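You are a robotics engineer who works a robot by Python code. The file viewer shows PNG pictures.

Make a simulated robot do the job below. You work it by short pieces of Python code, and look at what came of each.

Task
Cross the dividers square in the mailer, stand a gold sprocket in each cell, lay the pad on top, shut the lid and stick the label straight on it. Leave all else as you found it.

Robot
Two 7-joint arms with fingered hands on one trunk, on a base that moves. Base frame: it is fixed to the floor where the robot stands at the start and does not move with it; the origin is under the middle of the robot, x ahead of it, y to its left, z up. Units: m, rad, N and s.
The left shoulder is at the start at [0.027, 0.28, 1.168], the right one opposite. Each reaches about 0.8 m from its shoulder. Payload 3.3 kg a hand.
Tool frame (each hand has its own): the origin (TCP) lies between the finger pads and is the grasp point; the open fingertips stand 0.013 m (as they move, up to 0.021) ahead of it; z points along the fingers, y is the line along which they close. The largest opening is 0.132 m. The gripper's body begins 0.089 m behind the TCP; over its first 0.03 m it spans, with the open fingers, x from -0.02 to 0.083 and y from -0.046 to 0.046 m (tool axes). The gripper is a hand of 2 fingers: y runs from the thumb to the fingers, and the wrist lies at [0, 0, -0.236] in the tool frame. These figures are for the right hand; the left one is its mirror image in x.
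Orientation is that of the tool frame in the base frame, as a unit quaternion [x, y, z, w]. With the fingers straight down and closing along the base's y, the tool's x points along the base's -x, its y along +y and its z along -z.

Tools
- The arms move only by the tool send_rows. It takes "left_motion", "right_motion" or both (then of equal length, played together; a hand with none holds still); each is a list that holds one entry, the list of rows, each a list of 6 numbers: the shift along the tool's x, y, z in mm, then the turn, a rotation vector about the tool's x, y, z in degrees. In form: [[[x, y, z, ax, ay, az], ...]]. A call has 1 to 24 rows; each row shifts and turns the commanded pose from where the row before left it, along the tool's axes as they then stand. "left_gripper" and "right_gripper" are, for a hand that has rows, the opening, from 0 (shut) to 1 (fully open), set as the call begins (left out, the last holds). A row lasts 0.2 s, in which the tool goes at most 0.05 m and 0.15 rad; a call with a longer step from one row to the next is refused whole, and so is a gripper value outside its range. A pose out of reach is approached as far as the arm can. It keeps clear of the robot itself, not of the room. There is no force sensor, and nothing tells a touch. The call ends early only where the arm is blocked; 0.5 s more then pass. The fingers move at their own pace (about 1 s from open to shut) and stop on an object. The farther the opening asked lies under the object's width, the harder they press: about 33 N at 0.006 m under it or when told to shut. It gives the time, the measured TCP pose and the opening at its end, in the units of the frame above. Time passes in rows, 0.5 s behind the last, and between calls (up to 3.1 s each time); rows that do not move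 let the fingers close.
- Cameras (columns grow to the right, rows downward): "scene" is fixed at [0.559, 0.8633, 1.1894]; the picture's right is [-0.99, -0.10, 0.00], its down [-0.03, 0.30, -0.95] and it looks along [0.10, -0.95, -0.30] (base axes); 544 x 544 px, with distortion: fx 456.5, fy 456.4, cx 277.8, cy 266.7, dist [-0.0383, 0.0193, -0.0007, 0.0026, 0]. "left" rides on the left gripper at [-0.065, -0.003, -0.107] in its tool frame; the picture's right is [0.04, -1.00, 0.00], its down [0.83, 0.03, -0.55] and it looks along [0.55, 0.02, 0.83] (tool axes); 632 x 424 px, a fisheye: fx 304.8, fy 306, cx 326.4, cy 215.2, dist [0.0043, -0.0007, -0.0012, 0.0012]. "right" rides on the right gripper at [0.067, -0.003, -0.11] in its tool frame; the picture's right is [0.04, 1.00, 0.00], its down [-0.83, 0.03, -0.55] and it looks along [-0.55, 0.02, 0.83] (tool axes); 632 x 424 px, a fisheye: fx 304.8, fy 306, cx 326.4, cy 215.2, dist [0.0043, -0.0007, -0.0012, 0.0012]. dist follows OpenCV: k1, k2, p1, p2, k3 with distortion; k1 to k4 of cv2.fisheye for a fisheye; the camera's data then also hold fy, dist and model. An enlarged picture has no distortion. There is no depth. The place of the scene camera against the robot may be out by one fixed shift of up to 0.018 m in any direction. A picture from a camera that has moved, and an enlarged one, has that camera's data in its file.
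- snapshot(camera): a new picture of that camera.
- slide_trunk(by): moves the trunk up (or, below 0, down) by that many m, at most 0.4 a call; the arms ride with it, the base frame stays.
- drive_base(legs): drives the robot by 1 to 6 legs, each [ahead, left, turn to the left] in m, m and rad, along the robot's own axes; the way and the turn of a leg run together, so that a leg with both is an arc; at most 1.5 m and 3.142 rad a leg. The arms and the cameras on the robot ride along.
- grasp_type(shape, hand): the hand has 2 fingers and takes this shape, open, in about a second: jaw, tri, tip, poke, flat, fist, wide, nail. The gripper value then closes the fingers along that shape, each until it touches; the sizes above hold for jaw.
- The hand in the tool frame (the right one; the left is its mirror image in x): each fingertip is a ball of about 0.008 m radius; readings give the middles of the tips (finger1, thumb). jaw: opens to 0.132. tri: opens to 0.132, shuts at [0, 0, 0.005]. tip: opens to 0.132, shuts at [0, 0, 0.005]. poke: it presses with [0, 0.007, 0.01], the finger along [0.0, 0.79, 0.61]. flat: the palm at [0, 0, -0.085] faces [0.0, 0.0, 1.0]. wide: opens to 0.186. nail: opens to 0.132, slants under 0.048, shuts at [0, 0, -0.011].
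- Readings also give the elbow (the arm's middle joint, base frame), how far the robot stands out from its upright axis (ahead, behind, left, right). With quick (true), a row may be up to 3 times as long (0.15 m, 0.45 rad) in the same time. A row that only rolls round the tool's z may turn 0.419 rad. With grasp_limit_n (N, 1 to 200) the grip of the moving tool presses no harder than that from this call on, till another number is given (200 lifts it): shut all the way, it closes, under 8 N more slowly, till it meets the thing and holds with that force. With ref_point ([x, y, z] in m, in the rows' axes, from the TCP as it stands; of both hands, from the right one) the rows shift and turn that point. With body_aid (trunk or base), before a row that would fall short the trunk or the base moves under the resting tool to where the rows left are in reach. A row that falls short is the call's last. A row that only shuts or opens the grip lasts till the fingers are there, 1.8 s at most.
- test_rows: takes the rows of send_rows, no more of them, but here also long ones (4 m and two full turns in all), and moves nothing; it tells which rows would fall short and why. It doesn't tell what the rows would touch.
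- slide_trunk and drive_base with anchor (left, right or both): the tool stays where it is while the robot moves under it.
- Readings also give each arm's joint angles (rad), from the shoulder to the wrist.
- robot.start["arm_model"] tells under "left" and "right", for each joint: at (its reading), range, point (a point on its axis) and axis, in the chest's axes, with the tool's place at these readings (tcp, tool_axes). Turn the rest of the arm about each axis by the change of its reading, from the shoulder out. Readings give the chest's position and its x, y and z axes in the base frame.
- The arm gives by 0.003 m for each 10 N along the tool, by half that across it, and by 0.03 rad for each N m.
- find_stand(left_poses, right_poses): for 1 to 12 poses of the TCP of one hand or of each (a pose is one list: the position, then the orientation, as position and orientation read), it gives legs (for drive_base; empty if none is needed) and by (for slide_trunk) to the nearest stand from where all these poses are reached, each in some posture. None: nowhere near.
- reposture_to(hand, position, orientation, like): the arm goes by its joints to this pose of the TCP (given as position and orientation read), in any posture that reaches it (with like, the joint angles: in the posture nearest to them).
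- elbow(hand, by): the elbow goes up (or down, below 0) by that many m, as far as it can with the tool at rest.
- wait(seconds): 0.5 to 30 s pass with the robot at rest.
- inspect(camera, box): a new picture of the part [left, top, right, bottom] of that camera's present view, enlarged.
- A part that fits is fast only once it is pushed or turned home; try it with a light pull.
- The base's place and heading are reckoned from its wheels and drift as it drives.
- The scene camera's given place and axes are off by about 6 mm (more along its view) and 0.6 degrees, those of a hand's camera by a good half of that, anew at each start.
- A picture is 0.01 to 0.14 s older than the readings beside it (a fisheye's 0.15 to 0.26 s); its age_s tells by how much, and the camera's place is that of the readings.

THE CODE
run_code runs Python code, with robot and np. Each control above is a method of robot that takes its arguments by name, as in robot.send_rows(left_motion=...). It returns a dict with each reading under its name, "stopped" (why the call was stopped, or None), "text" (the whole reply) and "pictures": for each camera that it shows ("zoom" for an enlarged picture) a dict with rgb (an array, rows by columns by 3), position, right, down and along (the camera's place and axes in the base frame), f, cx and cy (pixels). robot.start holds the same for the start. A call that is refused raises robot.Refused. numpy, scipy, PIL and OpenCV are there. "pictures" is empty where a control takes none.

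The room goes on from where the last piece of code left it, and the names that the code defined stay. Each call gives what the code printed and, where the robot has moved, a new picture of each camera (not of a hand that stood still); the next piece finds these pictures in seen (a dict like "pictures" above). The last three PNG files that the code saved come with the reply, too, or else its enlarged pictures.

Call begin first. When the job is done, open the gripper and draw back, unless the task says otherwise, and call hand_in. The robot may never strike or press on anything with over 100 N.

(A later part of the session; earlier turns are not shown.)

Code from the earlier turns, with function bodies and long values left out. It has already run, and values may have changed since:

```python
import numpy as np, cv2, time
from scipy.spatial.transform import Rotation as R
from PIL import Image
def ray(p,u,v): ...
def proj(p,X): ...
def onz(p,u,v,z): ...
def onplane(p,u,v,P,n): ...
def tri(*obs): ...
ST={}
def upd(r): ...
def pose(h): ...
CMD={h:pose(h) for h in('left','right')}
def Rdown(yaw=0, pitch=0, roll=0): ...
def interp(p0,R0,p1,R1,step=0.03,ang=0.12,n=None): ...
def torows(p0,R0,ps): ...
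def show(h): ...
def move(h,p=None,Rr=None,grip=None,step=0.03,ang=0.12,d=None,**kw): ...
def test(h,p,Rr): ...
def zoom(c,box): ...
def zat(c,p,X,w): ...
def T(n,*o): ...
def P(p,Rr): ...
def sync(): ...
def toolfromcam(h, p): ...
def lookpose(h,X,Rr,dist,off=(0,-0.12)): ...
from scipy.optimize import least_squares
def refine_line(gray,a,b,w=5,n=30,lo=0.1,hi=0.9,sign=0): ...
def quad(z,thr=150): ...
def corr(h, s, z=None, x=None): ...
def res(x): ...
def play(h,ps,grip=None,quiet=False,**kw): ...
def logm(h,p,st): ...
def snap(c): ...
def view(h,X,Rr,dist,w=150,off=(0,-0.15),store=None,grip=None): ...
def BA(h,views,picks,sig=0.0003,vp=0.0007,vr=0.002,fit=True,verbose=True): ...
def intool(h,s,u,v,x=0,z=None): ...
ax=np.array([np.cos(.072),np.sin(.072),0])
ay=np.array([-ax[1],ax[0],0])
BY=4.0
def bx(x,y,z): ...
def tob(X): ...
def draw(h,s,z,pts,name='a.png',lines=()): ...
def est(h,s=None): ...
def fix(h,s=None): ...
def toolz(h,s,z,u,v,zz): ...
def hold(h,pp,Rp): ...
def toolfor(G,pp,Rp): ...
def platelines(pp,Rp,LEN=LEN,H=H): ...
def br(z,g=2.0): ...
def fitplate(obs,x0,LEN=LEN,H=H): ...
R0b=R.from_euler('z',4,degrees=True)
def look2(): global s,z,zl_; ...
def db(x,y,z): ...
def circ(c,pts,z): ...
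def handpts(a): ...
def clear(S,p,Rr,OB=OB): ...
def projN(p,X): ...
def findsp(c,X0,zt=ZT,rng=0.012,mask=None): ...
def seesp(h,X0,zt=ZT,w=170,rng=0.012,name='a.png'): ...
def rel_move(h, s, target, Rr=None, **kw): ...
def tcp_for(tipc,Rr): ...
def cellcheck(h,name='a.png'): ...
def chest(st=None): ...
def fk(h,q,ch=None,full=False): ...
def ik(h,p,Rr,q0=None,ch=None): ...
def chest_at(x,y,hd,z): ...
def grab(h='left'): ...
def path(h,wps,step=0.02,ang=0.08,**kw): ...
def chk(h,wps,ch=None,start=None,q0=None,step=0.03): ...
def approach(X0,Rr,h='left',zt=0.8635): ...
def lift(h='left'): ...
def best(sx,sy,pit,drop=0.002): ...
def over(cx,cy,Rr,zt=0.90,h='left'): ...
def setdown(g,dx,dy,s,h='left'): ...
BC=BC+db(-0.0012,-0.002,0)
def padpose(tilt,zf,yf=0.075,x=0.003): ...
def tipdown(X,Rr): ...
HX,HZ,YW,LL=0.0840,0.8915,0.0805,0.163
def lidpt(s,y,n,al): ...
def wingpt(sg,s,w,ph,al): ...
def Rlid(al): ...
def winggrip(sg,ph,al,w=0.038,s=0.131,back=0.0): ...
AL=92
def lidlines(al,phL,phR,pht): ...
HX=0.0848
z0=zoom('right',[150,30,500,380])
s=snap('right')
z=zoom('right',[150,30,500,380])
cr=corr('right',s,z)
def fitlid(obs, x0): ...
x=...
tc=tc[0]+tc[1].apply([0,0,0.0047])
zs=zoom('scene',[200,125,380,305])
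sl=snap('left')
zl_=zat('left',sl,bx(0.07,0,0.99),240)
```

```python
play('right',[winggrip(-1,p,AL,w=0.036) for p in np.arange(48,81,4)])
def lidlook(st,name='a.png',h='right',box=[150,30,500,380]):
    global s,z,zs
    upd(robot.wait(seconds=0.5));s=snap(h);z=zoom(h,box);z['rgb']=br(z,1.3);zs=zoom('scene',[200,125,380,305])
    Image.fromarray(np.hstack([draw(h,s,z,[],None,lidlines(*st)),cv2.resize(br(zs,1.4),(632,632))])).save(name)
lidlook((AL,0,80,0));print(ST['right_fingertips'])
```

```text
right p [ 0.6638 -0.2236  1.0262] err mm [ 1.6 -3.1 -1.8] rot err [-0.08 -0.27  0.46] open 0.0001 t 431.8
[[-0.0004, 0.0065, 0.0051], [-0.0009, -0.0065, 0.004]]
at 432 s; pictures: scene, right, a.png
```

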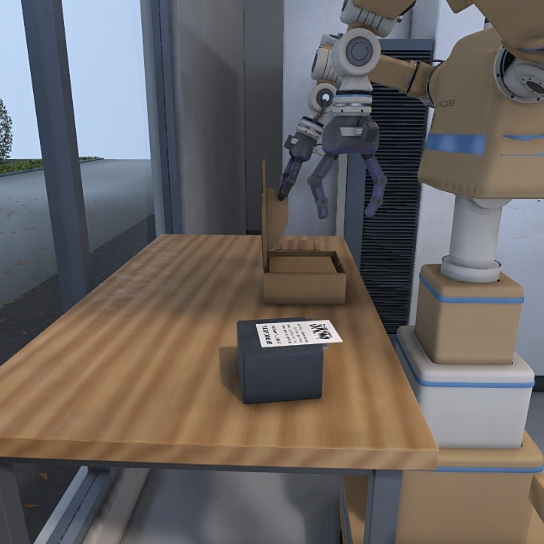

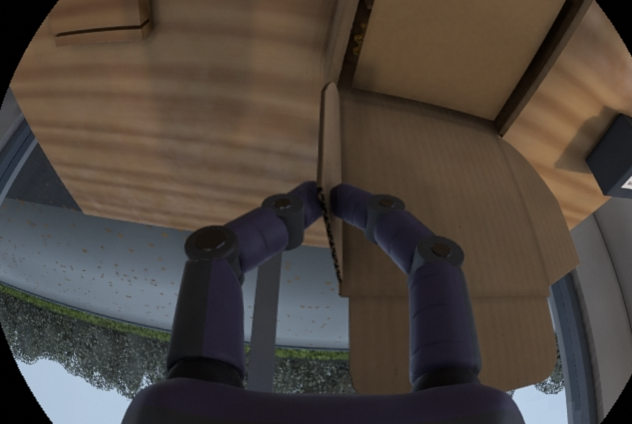

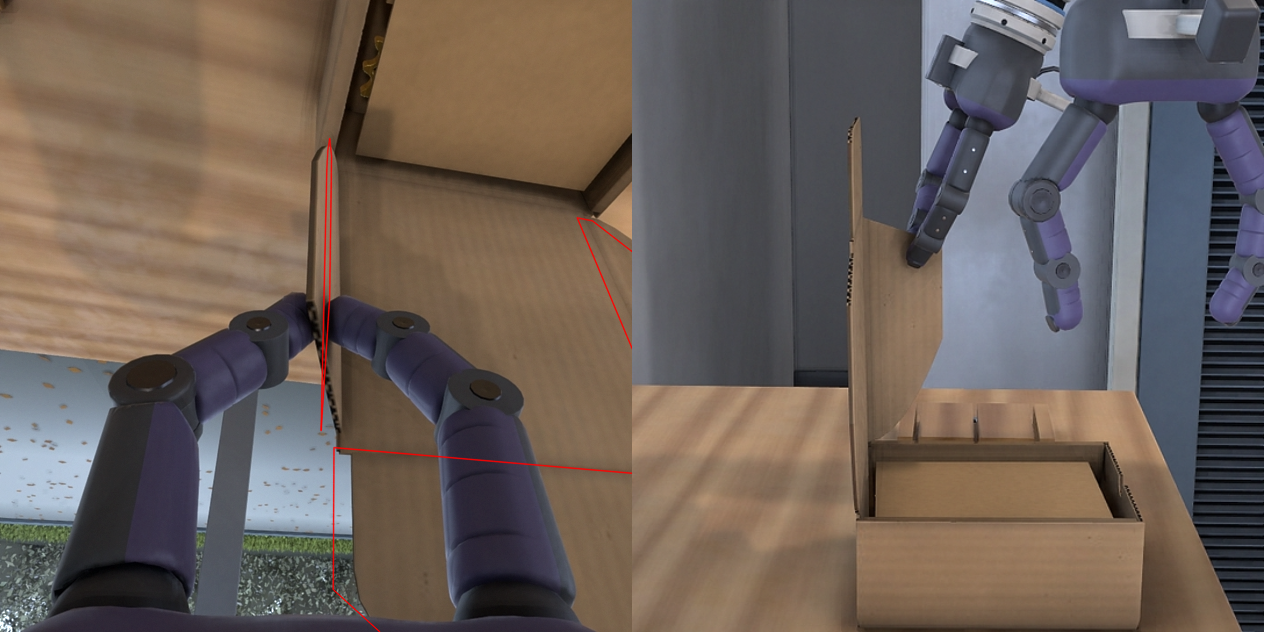

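```python
cr=corr('right',s,z)
print([tob(onz(cr,*uv,0.879)) for uv in[(357,157),(583,190)]])
sl=snap('left');zl_=zat('left',sl,bx(0.0,0,0.88),200);zl_['rgb']=br(zl_,1.5)
C=[bx(a*0.0855,b*0.092,0.8886) for a,b in[(1,1),(1,-1),(-1,-1),(-1,1)]]
draw('left',sl,zl_,C+[bx(x,y,0.879) for x,y in[(-0.0721,0.0755),(0.0761,0.0768),(-0.0709,-0.0733),(0.0786,-0.072)]]);
```

```text
[array([ 0.0852, -0.0619,  0.879 ]), array([0.0762, 0.084 , 0.879 ])]
at 432 s; pictures: a.png
```

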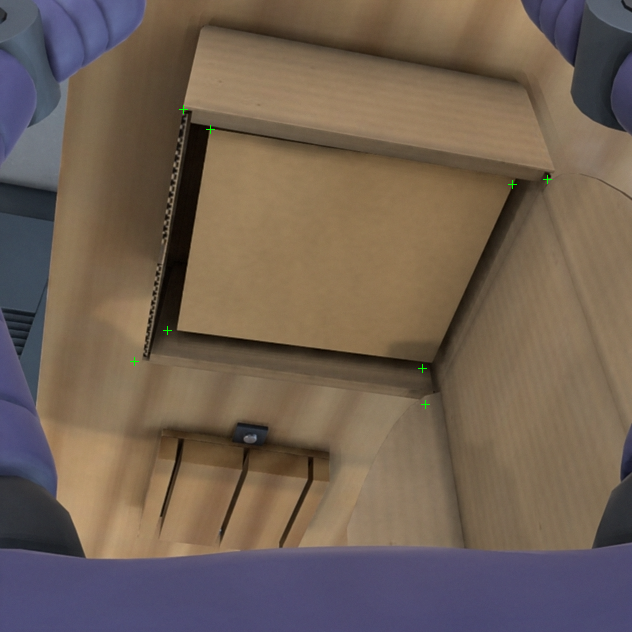

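```python
def boxfrom(c,pts,z=0.8886):
    # pts: {(x,y[,z]) model: uv}
    global BC,BY
    A=np.array([k[:2] for k in pts]);Bw=np.array([onz(c,*v,(k[2] if len(k)>2 else z))[:2] for k,v in pts.items()])
    a,b=A-A.mean(0),Bw-Bw.mean(0);th=np.arctan2((a[:,0]*b[:,1]-a[:,1]*b[:,0]).sum(),(a*b).sum())
    Rm=np.array([[np.cos(th),-np.sin(th)],[np.sin(th),np.cos(th)]]);t=Bw.mean(0)-Rm@A.mean(0)
    print('box',t,np.degrees(th),'res',np.round((A@Rm.T+t-Bw)*1000,1).ravel());setbox(t,np.degrees(th))
def setbox(t,yaw):
    global BC,BY,R0b,ax,ay
    BC=np.array([t[0],t[1],0]);BY=yaw;R0b=R.from_euler('z',BY,degrees=True);ax=R0b.apply([1,0,0]);ay=R0b.apply([0,1,0])
boxfrom(corr('left',sl,zl_),{(-0.0855,0.092):(182,108),(-0.0855,-0.092):(142,360),(0.0855,-0.092):(436,399),(0.0855,0.092):(555,173)})
play('right',[CMD['right']]*5,grip=0.55)
lidlook((91,0,60,0))
```

```text
box [ 0.6065 -0.134 ] 5.259991949325128 res [ 1.2  0.8  0.5 -0.5 -0.2 -1.2 -1.6  0.8]
right p [ 0.6643 -0.2211  1.0257] err mm [ 2.1 -0.6 -2.3] rot err [-0.1  -0.29  0.33] open 0.0728 t 435.0
at 436 s; pictures: scene, right, a.png
```

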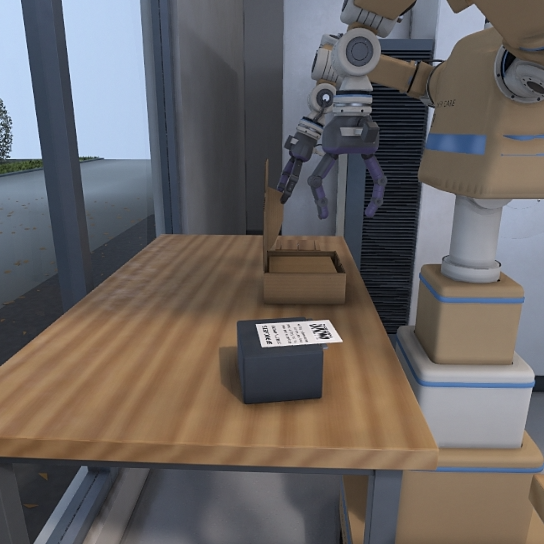

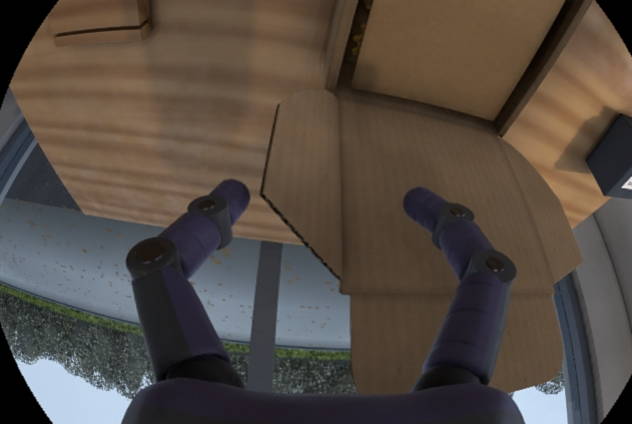

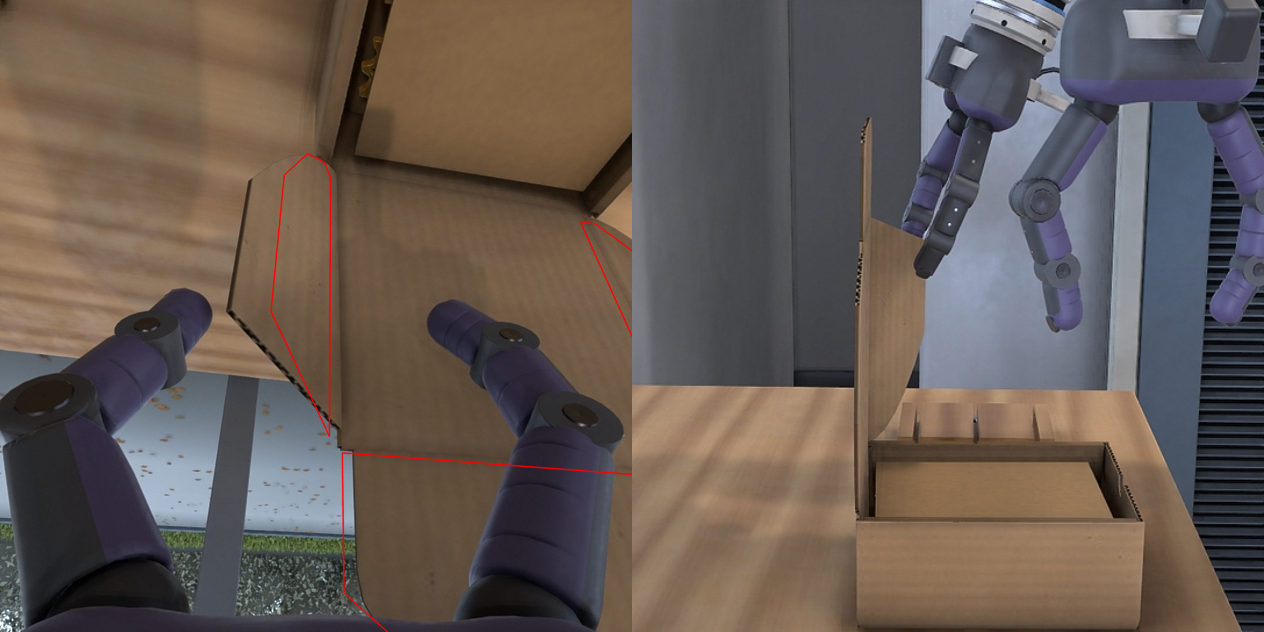

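```python
p_,R_=CMD['right']
path('right',[(p_-R_.apply([0,0,0.05]),R_),(bx(0.0,-0.2,1.12),Rdown(50,10))],step=0.025,ang=0.12)
path('left',[(bx(-0.03,0.1,1.03),Rdown(BY+90,0)),(bx(-0.025,0.04,1.0),Rdown(BY+90,0))],grip=0.8,step=0.03,ang=0.12)
upd(robot.wait(seconds=0.5));sl=snap('left');zl_=zat('left',sl,bx(0.0,0,0.88),280);zl_['rgb']=br(zl_,1.5)
C=[bx(a*0.0855,b*0.092,0.8886) for a,b in[(1,1),(1,-1),(-1,-1),(-1,1)]]
draw('left',sl,zl_,C);
```

```text
right p [ 0.6232 -0.3351  1.1178] err mm [-1.6 -2.  -2.2] rot err [-0.11 -0.06  0.12] open 0.0728 t 437.6
left p [ 0.5784 -0.0963  0.9995] err mm [ 0.5  0.1 -0.5] rot err [-0.33  0.15 -0.01] open 0.1039 t 440.0
at 440 s; pictures: scene, right, left, a.png
```

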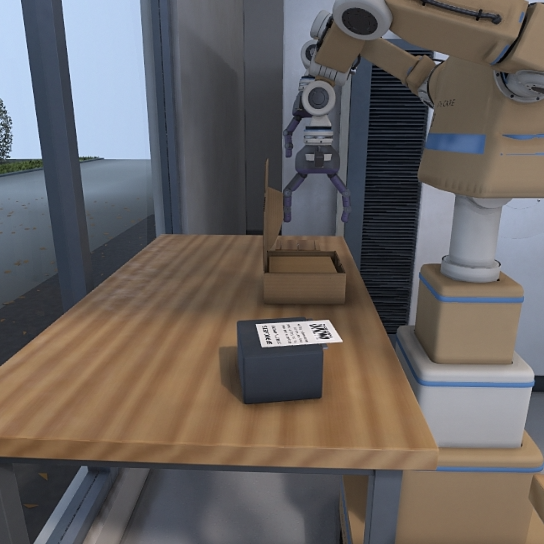

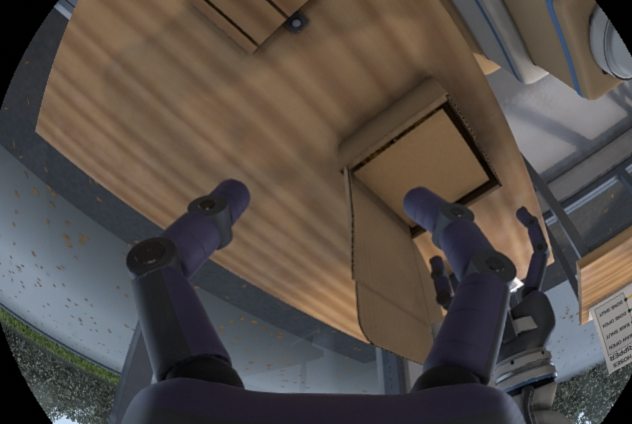

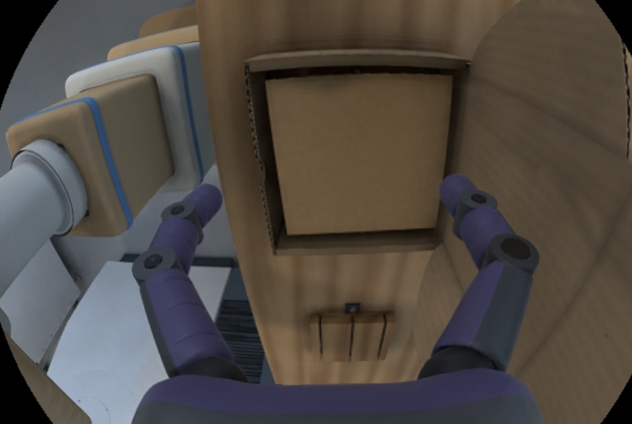

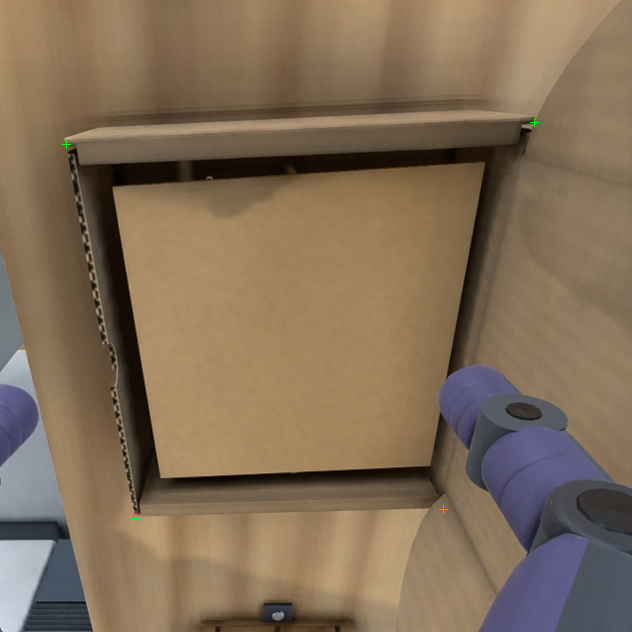

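```python
cl=corr('left',sl,zl_)
boxfrom(cl,{(-0.0855,0.092):(64,141),(-0.0855,-0.092):(134,516),(0.0855,-0.092):(441,507),(0.0855,0.092):(534,119)})
print([np.round(tob(onz(cl,*uv,0.879)),4)[:2] for uv in[(113,186),(485,162),(160,478),(430,466)]])
def Rb(yaw,pit=0,roll=0): return Rdown(yaw+BY,pit,roll)
def winggrip(sg,ph,al,w=0.038,s=0.131,back=0.0):
    Rr=Rlid(al)*(Rb(90-ph,25) if sg<0 else Rb(90+ph,-25))
    return wingpt(sg,s,w,ph,al)-Rr.apply([0,0,0.0047+back]),Rr
AL=89.5
def topgrip(al,y=-0.045,back=0):
    Rr=Rlid(al)*Rb(90,10);return lidpt(0.152,y,0,al)-Rr.apply([0,0,0.0047+back]),Rr
print(chk('right',[topgrip(AL,back=0.1),topgrip(AL)]));print(chk('left',[(bx(-0.03,0.17,1.08),Rb(90,-10)),winggrip(1,0,AL,back=0.04),winggrip(1,0,AL),winggrip(1,70,AL)]))
path('left',[(bx(-0.03,0.17,1.08),Rb(90,-10)),(bx(0.06,0.19,1.09),Rb(90,-25)),winggrip(1,0,AL,back=0.04)],grip=0.25,step=0.03,ang=0.12)
path('right',[(bx(0.03,-0.12,1.16),Rb(90,10)),topgrip(AL,back=0.105)],grip=0.25,step=0.03,ang=0.12)
upd(robot.wait(seconds=0.5));s=snap('right');z=zoom('right',[150,30,500,380]);fix('right',s);sl=snap('left');zl_=zoom('left',[150,30,500,380]);fix('left',sl)
z['rgb']=br(z,1.3);zl_['rgb']=br(zl_,1.3)
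pts=[wingpt(1,0.137,0.056,0,AL),wingpt(1,0.073,0.056,0,AL),wingpt(1,0.157,0,0,AL),lidpt(0.223,-0.055,0,AL),lidpt(0.223,0.055,0,AL)]
Image.fromarray(np.hstack([draw('right',s,z,pts+[wingpt(-1,0.137,0.056,p,AL) for p in(30,40,50)],None),draw('left',sl,zl_,pts,None)])).save('a.png')
```

```text
box [ 0.6057 -0.1329] 5.142579128027139 res [ 0.1  0.3 -0.3 -0.   0.6 -0.3 -0.4  0.1]
[array([-0.0719,  0.0746]), array([0.0752, 0.0774]), array([-0.0695, -0.0732]), array([ 0.0783, -0.0704])]
([(np.float64(0.0), 1.79, 0.99), (np.float64(0.0), 1.05, 1.04)], array([ 1.9816, -0.1539, -2.2251,  1.0417, -0.9056,  0.7387, -0.2281]))
([(np.float64(0.0), 2.01, 2.01), (np.float64(0.0), 1.89, 1.44), (np.float64(0.0), 1.44, 1.43), (np.float64(0.0), 1.96, 1.96)], array([ 1.8587,  0.3045, -1.8466,  1.9606, -1.1839, -0.2562,  1.3131]))
left p [0.6772 0.0124 1.0646] err mm [0.9 1.  1.6] rot err [-0.27  0.01 -0.17] open 0.0341 t 444.2
right p [ 0.6931 -0.1904  1.1491] err mm [-0.5 -1.1 -2.4] rot err [ 0.28 -0.04  0.03] open 0.0322 t 447.4
fix right [-0.5 -1.5 -2.7] [ 0.34 -0.06  0.05]
fix left [-0.2  0.7  1.5] [-0.17  0.07 -0.16]
at 448 s; pictures: scene, right, left, a.png
```

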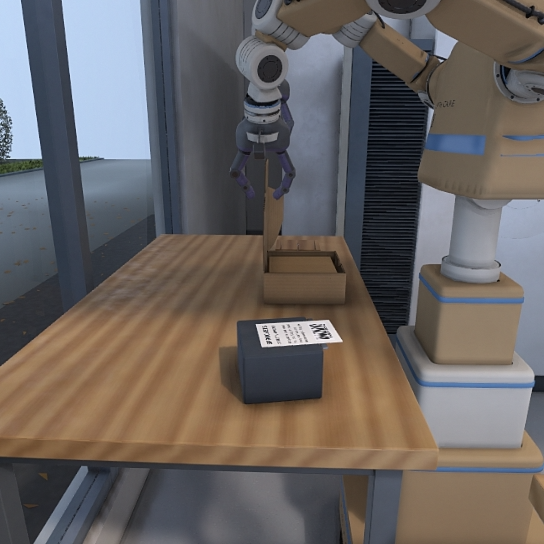

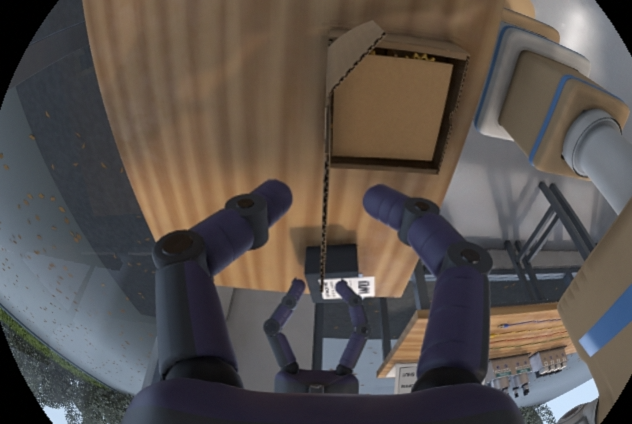

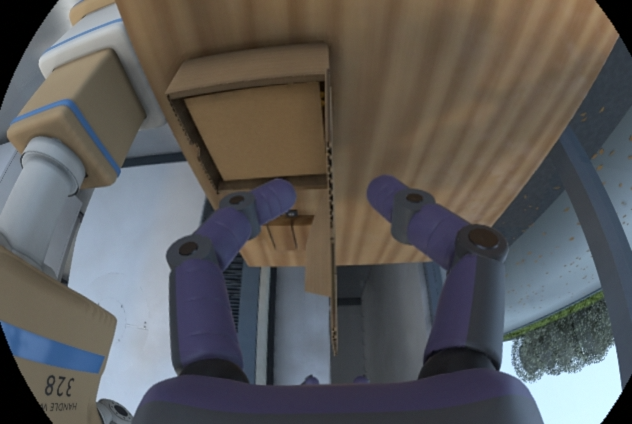

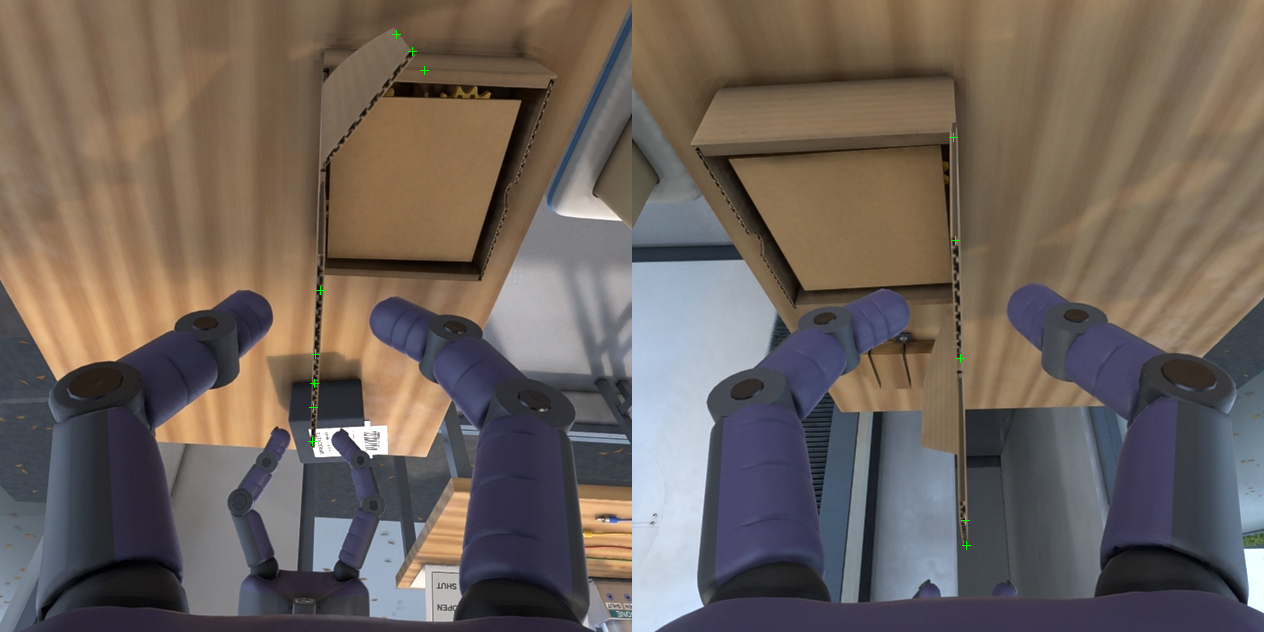

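```python
path('right',[topgrip(AL)],step=0.015)
play('right',[CMD['right']]*5,grip=0.0,grasp_limit_n=20)
path('left',[winggrip(1,0,AL,w=0.04,s=0.13)],step=0.01)
play('left',[CMD['left']]*5,grip=0.0,grasp_limit_n=12);print(ST['left_fingertips'],ST['right_fingertips'])
play('left',[winggrip(1,p,AL,w=0.04,s=0.13) for p in np.arange(3.75,76,3.75)])
lidlook((AL,75,40,0),h='left')
```

```text
right p [ 0.6926 -0.1716  1.0496] err mm [-0.3 -0.5  1.5] rot err [0.03 0.2  0.14] open 0.0322 t 449.6
right p [ 0.6925 -0.1716  1.0494] err mm [-0.4 -0.5  1.3] rot err [-0.05  0.11  0.06] open 0.0 t 452.3
left p [ 0.6776 -0.0052  1.0262] err mm [-0.4 -1.8  0.4] rot err [ 0.02  0.2  -0.03] open 0.0341 t 454.3
left p [ 0.6774 -0.0055  1.0258] err mm [-0.6 -2.1  0. ] rot err [ 0.02  0.2  -0.03] open 0.001 t 456.7
[[-0.0004, 0.0065, 0.0052], [-0.0003, -0.0083, 0.0035]] [[0.0002, 0.0073, 0.0043], [-0.0004, -0.006, 0.0039]]
left p [ 0.6405 -0.0375  1.0243] err mm [ 0.1  0.6 -1.1] rot err [-0.14  0.16  0.09] open 0.0001 t 461.1
at 462 s; pictures: scene, right, left, a.png
```

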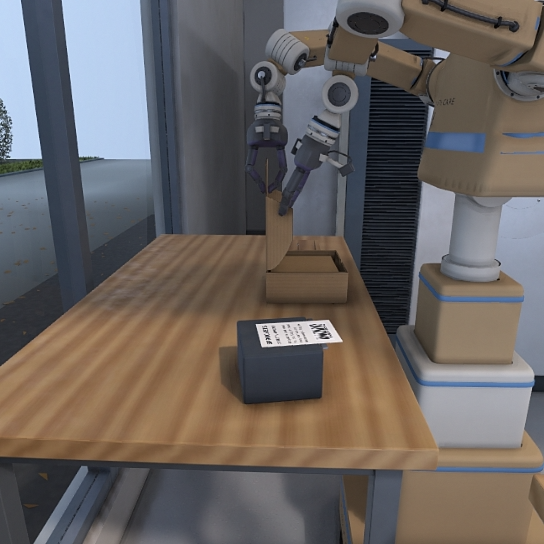

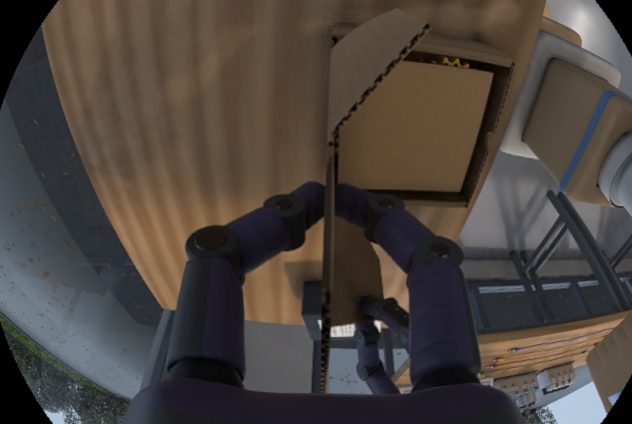

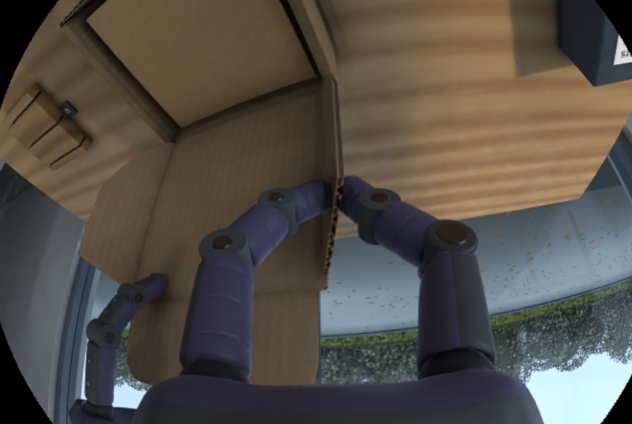

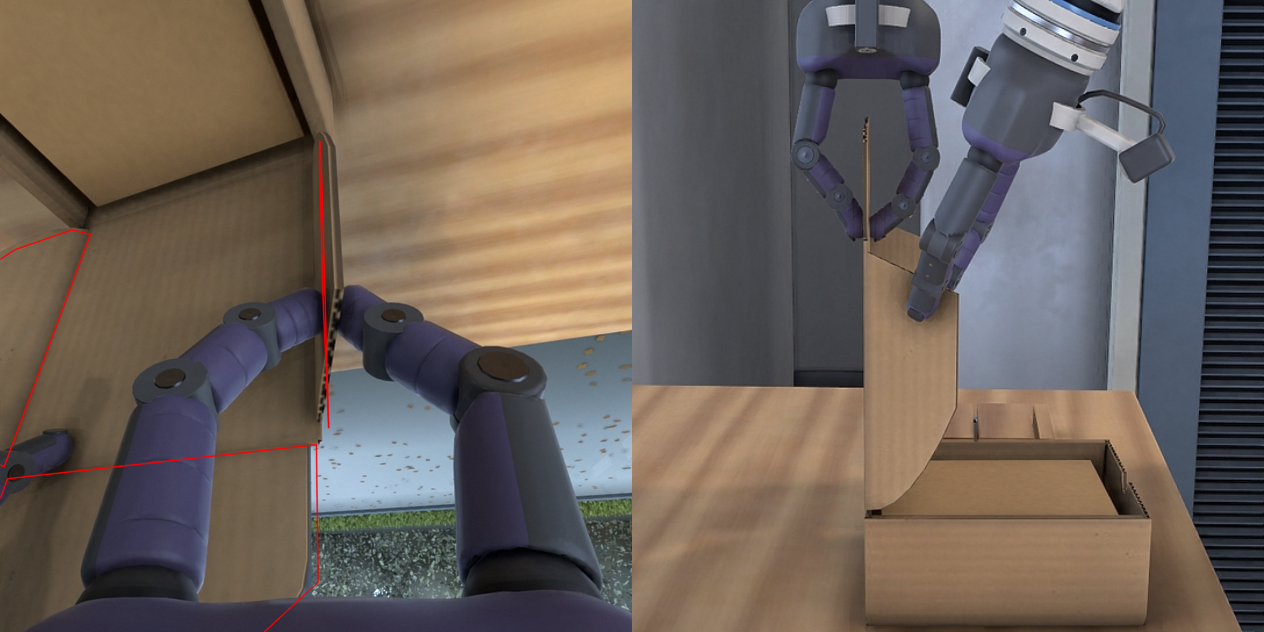

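```python
play('left',[CMD['left']]*5,grip=0.6)
p_,R_=CMD['left'];path('left',[(p_-R_.apply([0,0,0.05]),R_)],step=0.02)
play('right',[CMD['right']]*4,grip=0.25)
path('right',[topgrip(AL,back=0.105)],step=0.025)
path('left',[(bx(-0.035,0.09,1.05),Rb(110,-5)),(bx(-0.035,0.04,1.0),Rb(90,0))],grip=0.6,step=0.03,ang=0.12)
upd(robot.wait(seconds=0.5));sl=snap('left');zl_=zat('left',sl,bx(0.0,0,0.88),290);zl_['rgb']=br(zl_,1.5)
s=snap('right');z=zoom('right',[150,10,520,380]);z['rgb']=br(z,1.3)
C=[bx(a*0.0855,b*0.092,0.8886) for a,b in[(1,1),(1,-1),(-1,-1),(-1,1)]]
Image.fromarray(np.hstack([draw('left',sl,zl_,C,None),draw('right',s,z,C+[lidpt(0.223,-0.055,0,AL),lidpt(0.223,0.055,0,AL),wingpt(1,0.137,0.056,40,AL),wingpt(-1,0.137,0.056,40,AL)],None)])).save('a.png')
```

```text
left p [ 0.6418 -0.0392  1.028 ] err mm [ 1.4 -1.1  2.6] rot err [-0.08  0.27 -0.13] open 0.0815 t 463.7
left p [ 0.6219 -0.0341  1.0721] err mm [2.7 0.4 1.6] rot err [-0.11  0.27 -0.02] open 0.0816 t 464.8
right p [ 0.6946 -0.171   1.0506] err mm [1.7 0.1 2.5] rot err [0.03 0.2  0.14] open 0.034 t 467.1
right p [ 0.6938 -0.1885  1.1507] err mm [ 0.2  0.8 -0.8] rot err [0.04 0.03 0.06] open 0.0343 t 469.1
left p [ 0.5703 -0.1     1.0031] err mm [ 3.1 -3.8  3.1] rot err [-0.1   0.4   0.04] open 0.0816 t 472.0
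at 472 s; pictures: scene, right, left, a.png
```

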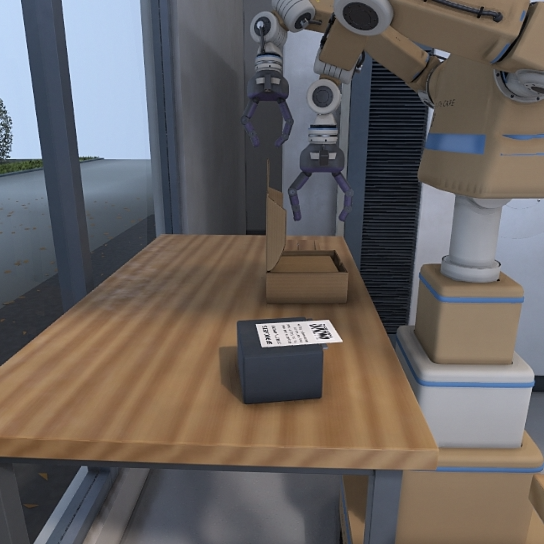

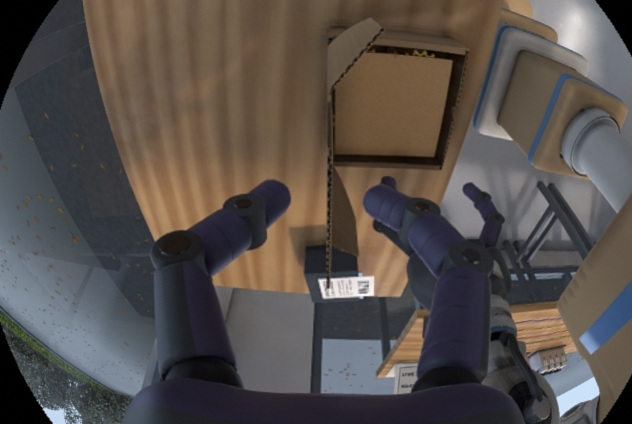

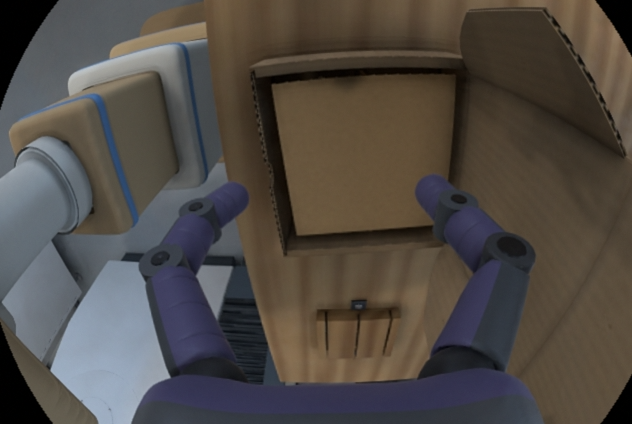

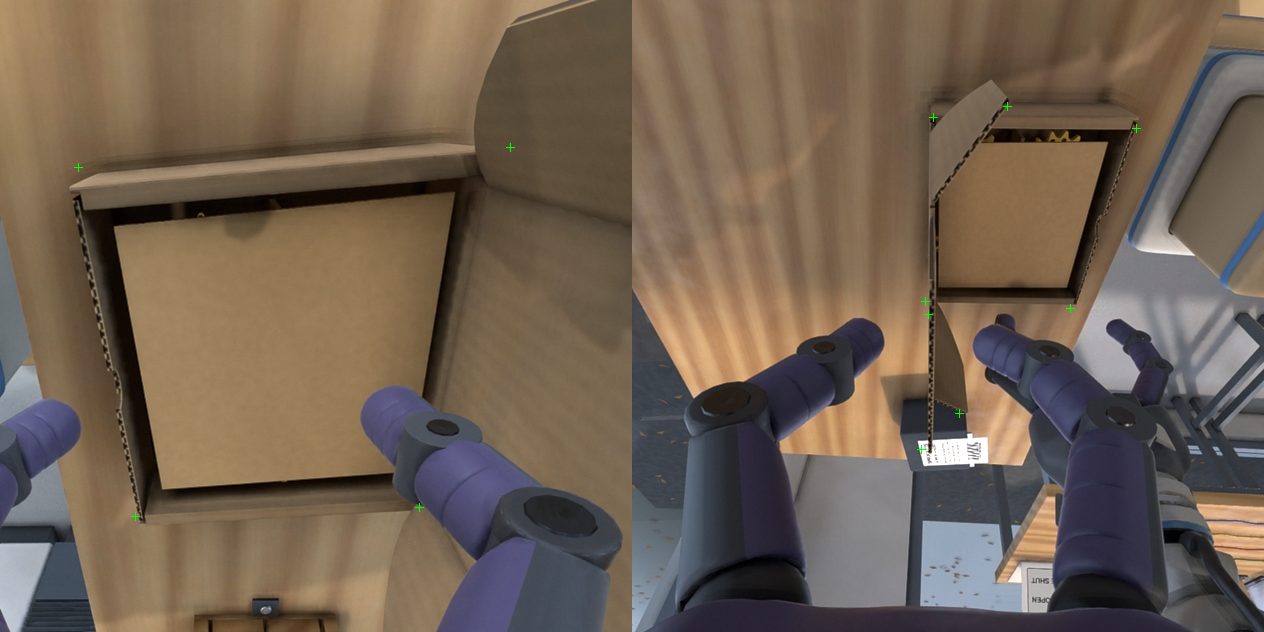

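```python
cl=corr('left',sl,zl_);cr=corr('right',s,z)
PADC=[(-0.0719,0.0746,0.879),(0.0752,0.0774,0.879),(-0.0695,-0.0732,0.879),(0.0783,-0.0704,0.879)]
boxfrom(cr,{(-0.0855,0.092):(445,303),(-0.0855,-0.092):(507,119),PADC[2]:(475,142),PADC[0]:(435,289)})
boxfrom(cl,{(-0.0855,0.092):(69,188),(-0.0855,-0.092):(139,525),PADC[0]:(115,226),PADC[1]:(453,192),PADC[2]:(161,489)})
def tuckpt(d,y,th,al,n=0):
    t=np.radians(th);return lidpt(LL+d*np.cos(t)-n*np.sin(t),y,d*np.sin(t)+n*np.cos(t),al)
x=fitlid([(cr,lambda x:tuckpt(0.06,0.055,x[1],x[0]),(298,451)),(cr,lambda x:lidpt(0.163,-0.08,0,x[0]),(302,203)),(cr,lambda x:wingpt(-1,0.137,0.056,x[2],x[0]),(375,98)),(cr,lambda x:wingpt(1,0.137,0.056,x[3],x[0]),(335,413))],[90,0,40,40]);print(x)
def tuckgrip(th,al,back=0,d=0.044,y=-0.035,tilt=50):
    Rr=Rlid(al-th)*Rb(90,tilt);return tuckpt(d,y,th,al)-Rr.apply([0,0,0.0047+back]),Rr
AL=90
print(chk('right',[tuckgrip(0,AL,0.05),tuckgrip(0,AL)]+[tuckgrip(t,AL) for t in(30,60,90,112)]+[tuckgrip(112,AL,0.06)]))
```

```text
box [ 0.6027 -0.1353] 7.520450122420248 res [-0.9  1.9  0.4  0.6 -0.4  0.2  0.9 -2.6]
box [ 0.6042 -0.1373] 7.0253284296598135 res [ 0.3  0.2 -0.2  0.5 -0.5 -0.3 -0.  -0.2  0.5 -0.1]
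res [ 0.  -1.9  0.2  1.7 -0.2  0.1 -0.3 -0.6]
[88.7044 -0.914  39.5418 38.8157]
([(np.float64(0.0), 1.34, 1.34), (np.float64(0.0), 1.34, 1.33), (np.float64(0.0), 1.89, 1.89), (np.float64(0.0), 2.13, 2.13), (np.float64(0.0), 2.12, 1.96), (np.float64(0.0), 1.86, 1.61), (np.float64(0.0), 1.68, 1.68)], array([ 0.7562,  0.7074, -1.9346,  1.679 ,  0.9874,  0.3182, -2.5154]))
at 472 s; pictures: none, as the robot has not moved
```

```python
setbox([0.6037,-0.1366],7.2);AL=88.7
path('left',[(bx(-0.04,0.14,1.03),Rb(90,0)),(bx(0.0,0.24,1.04),Rb(90,-40))],grip=0.8,step=0.03,ang=0.12)
path('right',[tuckgrip(0,AL,0.055)],step=0.02,ang=0.1)
upd(robot.wait(seconds=0.5));s=snap('right');fix('right',s)
path('right',[tuckgrip(0,AL)],step=0.012)
z0=zoom('right',[150,30,500,380])
play('right',[CMD['right']]*5,grip=0.0,grasp_limit_n=15);print(ST['right_fingertips'])
play('right',[tuckgrip(t,AL) for t in np.arange(2.5,56,2.5)])
upd(robot.wait(seconds=0.5));sl=snap('left');zl_=zat('left',sl,bx(0.05,0,1.0),260);zl_['rgb']=br(zl_,1.3);zs=zoom('scene',[200,125,380,305])
Image.fromarray(np.hstack([br(z0,1.3),draw('left',sl,zl_,[],None,lidlines(AL,39,39.5,55))])).save('a.png')
```

```text
left p [0.5753 0.1024 1.043 ] err mm [1.7 0.9 3. ] rot err [ 0.15  0.29 -0.09] open 0.1034 t 475.2
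right p [ 0.6917 -0.2062  1.1406] err mm [-0.7  0.6  3.8] rot err [-0.07  0.03  0.23] open 0.0343 t 477.3
fix right [-2.  -0.1  3.3] [-0.04 -0.07  0.16]
right p [ 0.6916 -0.165   1.1004] err mm [ 3.7 -0.1 -1.1] rot err [ 0.01 -0.04  0.2 ] open 0.0343 t 480.0
right p [ 0.6915 -0.1645  1.0999] err mm [ 3.6  0.4 -1.6] rot err [-0.07  0.03  0.23] open 0.0012 t 482.7
[[-0.0001, 0.009, 0.0042], [-0.0001, -0.0055, 0.0039]]
right p [ 0.6502 -0.1695  1.0819] err mm [0.  0.1 1.4] rot err [-0.01 -0.01  0.04] open 0.0017 t 487.6
at 488 s; pictures: scene, right, left, a.png
```

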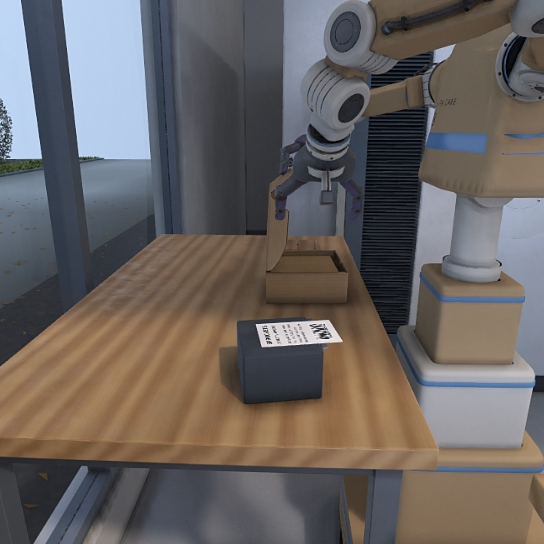

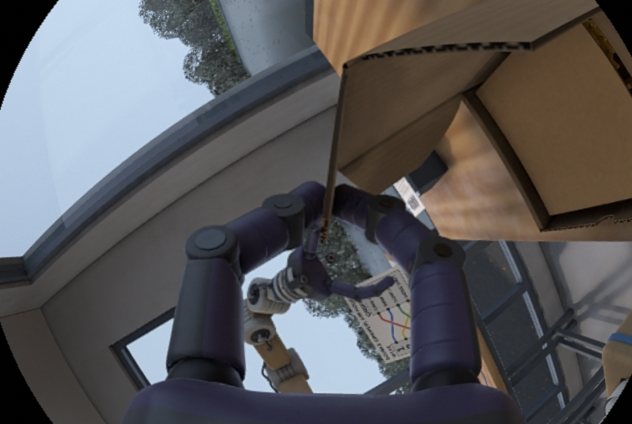

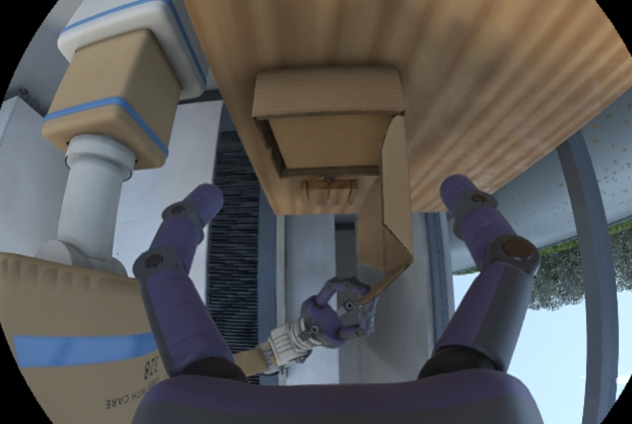

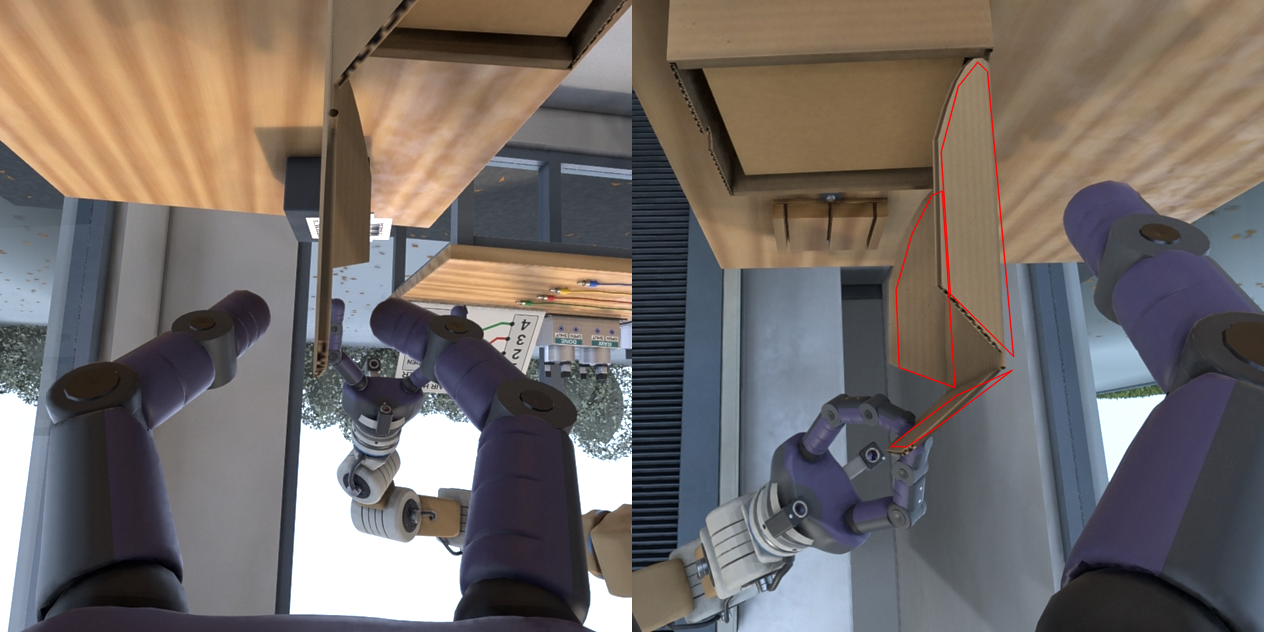

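```python
play('right',[tuckgrip(t,AL) for t in np.arange(58,113,3)])
upd(robot.wait(seconds=0.5));zl_=zat('left',sl,bx(0.05,0,1.0),260);zl_['rgb']=br(zl_,1.3)
draw('left',sl,zl_,[],'a.png',lidlines(AL,39,39.5,112));
```

```text
right p [ 0.6468 -0.1702  1.0361] err mm [ 0.6 -0.1  0.2] rot err [ 0.05 -0.42  0.02] open 0.0004 t 492.2
at 493 s; pictures: scene, right, a.png
```

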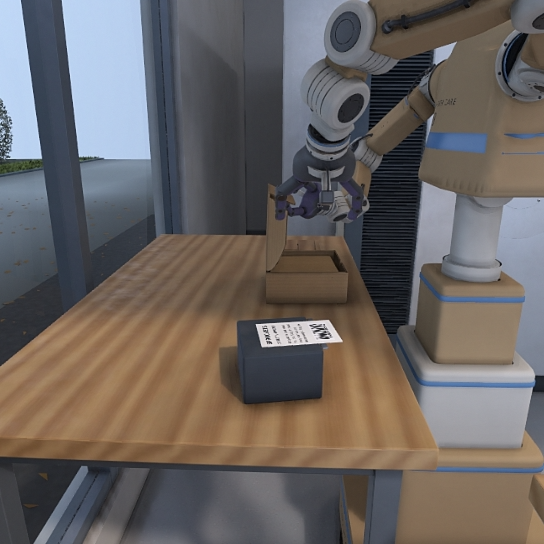

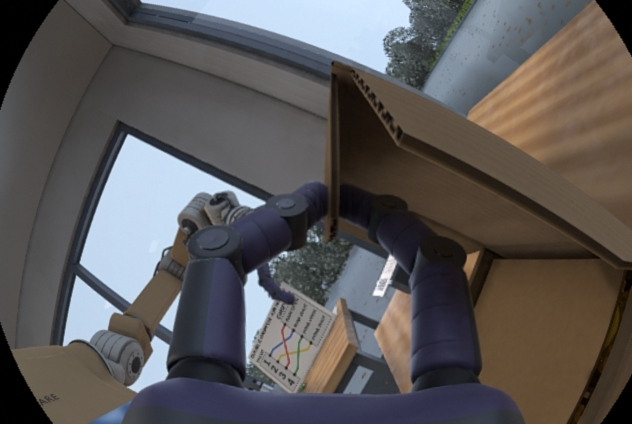

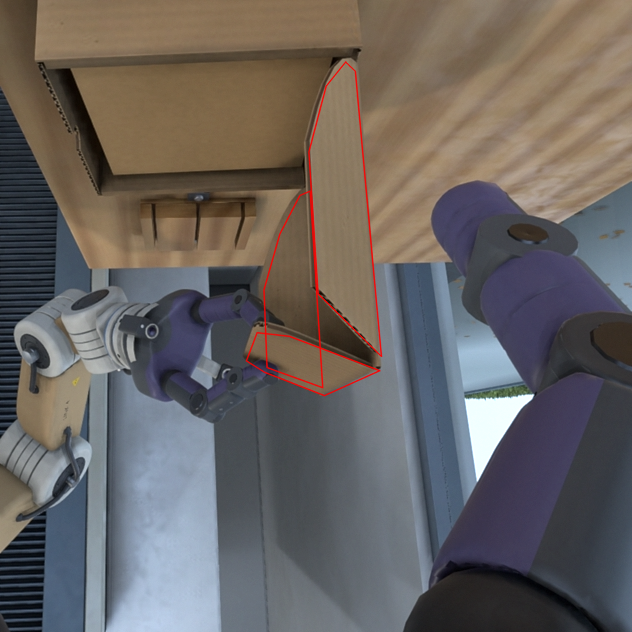

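```python
play('right',[tuckgrip(t,AL) for t in (108,102,96,90,86)],grip=0.2)
path('right',[tuckgrip(86,AL,0.06)],step=0.015)
path('right',[(bx(0.0,-0.24,1.04),Rb(90,40))],grip=0.8,step=0.025,ang=0.12)
upd(robot.wait(seconds=0.5));sl=snap('left');zl_=zat('left',sl,bx(0.02,0,0.97),260);zl_['rgb']=br(zl_,1.3)
s=snap('right');z=zat('right',s,bx(0.02,0,0.97),260);z['rgb']=br(z,1.3)
C=[bx(a*0.0855,b*0.092,0.8886) for a,b in[(1,1),(1,-1),(-1,-1),(-1,1)]]
Image.fromarray(np.hstack([draw('left',sl,zl_,C,None,lidlines(AL,39,39.5,84)),draw('right',s,z,C,None,lidlines(AL,39,39.5,84))])).save('a.png')
```

```text
right p [ 0.6419 -0.171   1.0544] err mm [-0.5 -0.4 -2.3] rot err [0.07 0.07 0.15] open 0.0263 t 494.2
right p [ 0.6108 -0.2214  1.0551] err mm [ 0.9 -0.4 -3.4] rot err [ 0.14 -0.01 -0.09] open 0.0255 t 496.2
right p [ 0.634  -0.3734  1.039 ] err mm [ 0.2  1.3 -1. ] rot err [-0.11 -0.27 -0.44] open 0.1039 t 499.3
at 500 s; pictures: scene, right, a.png
```

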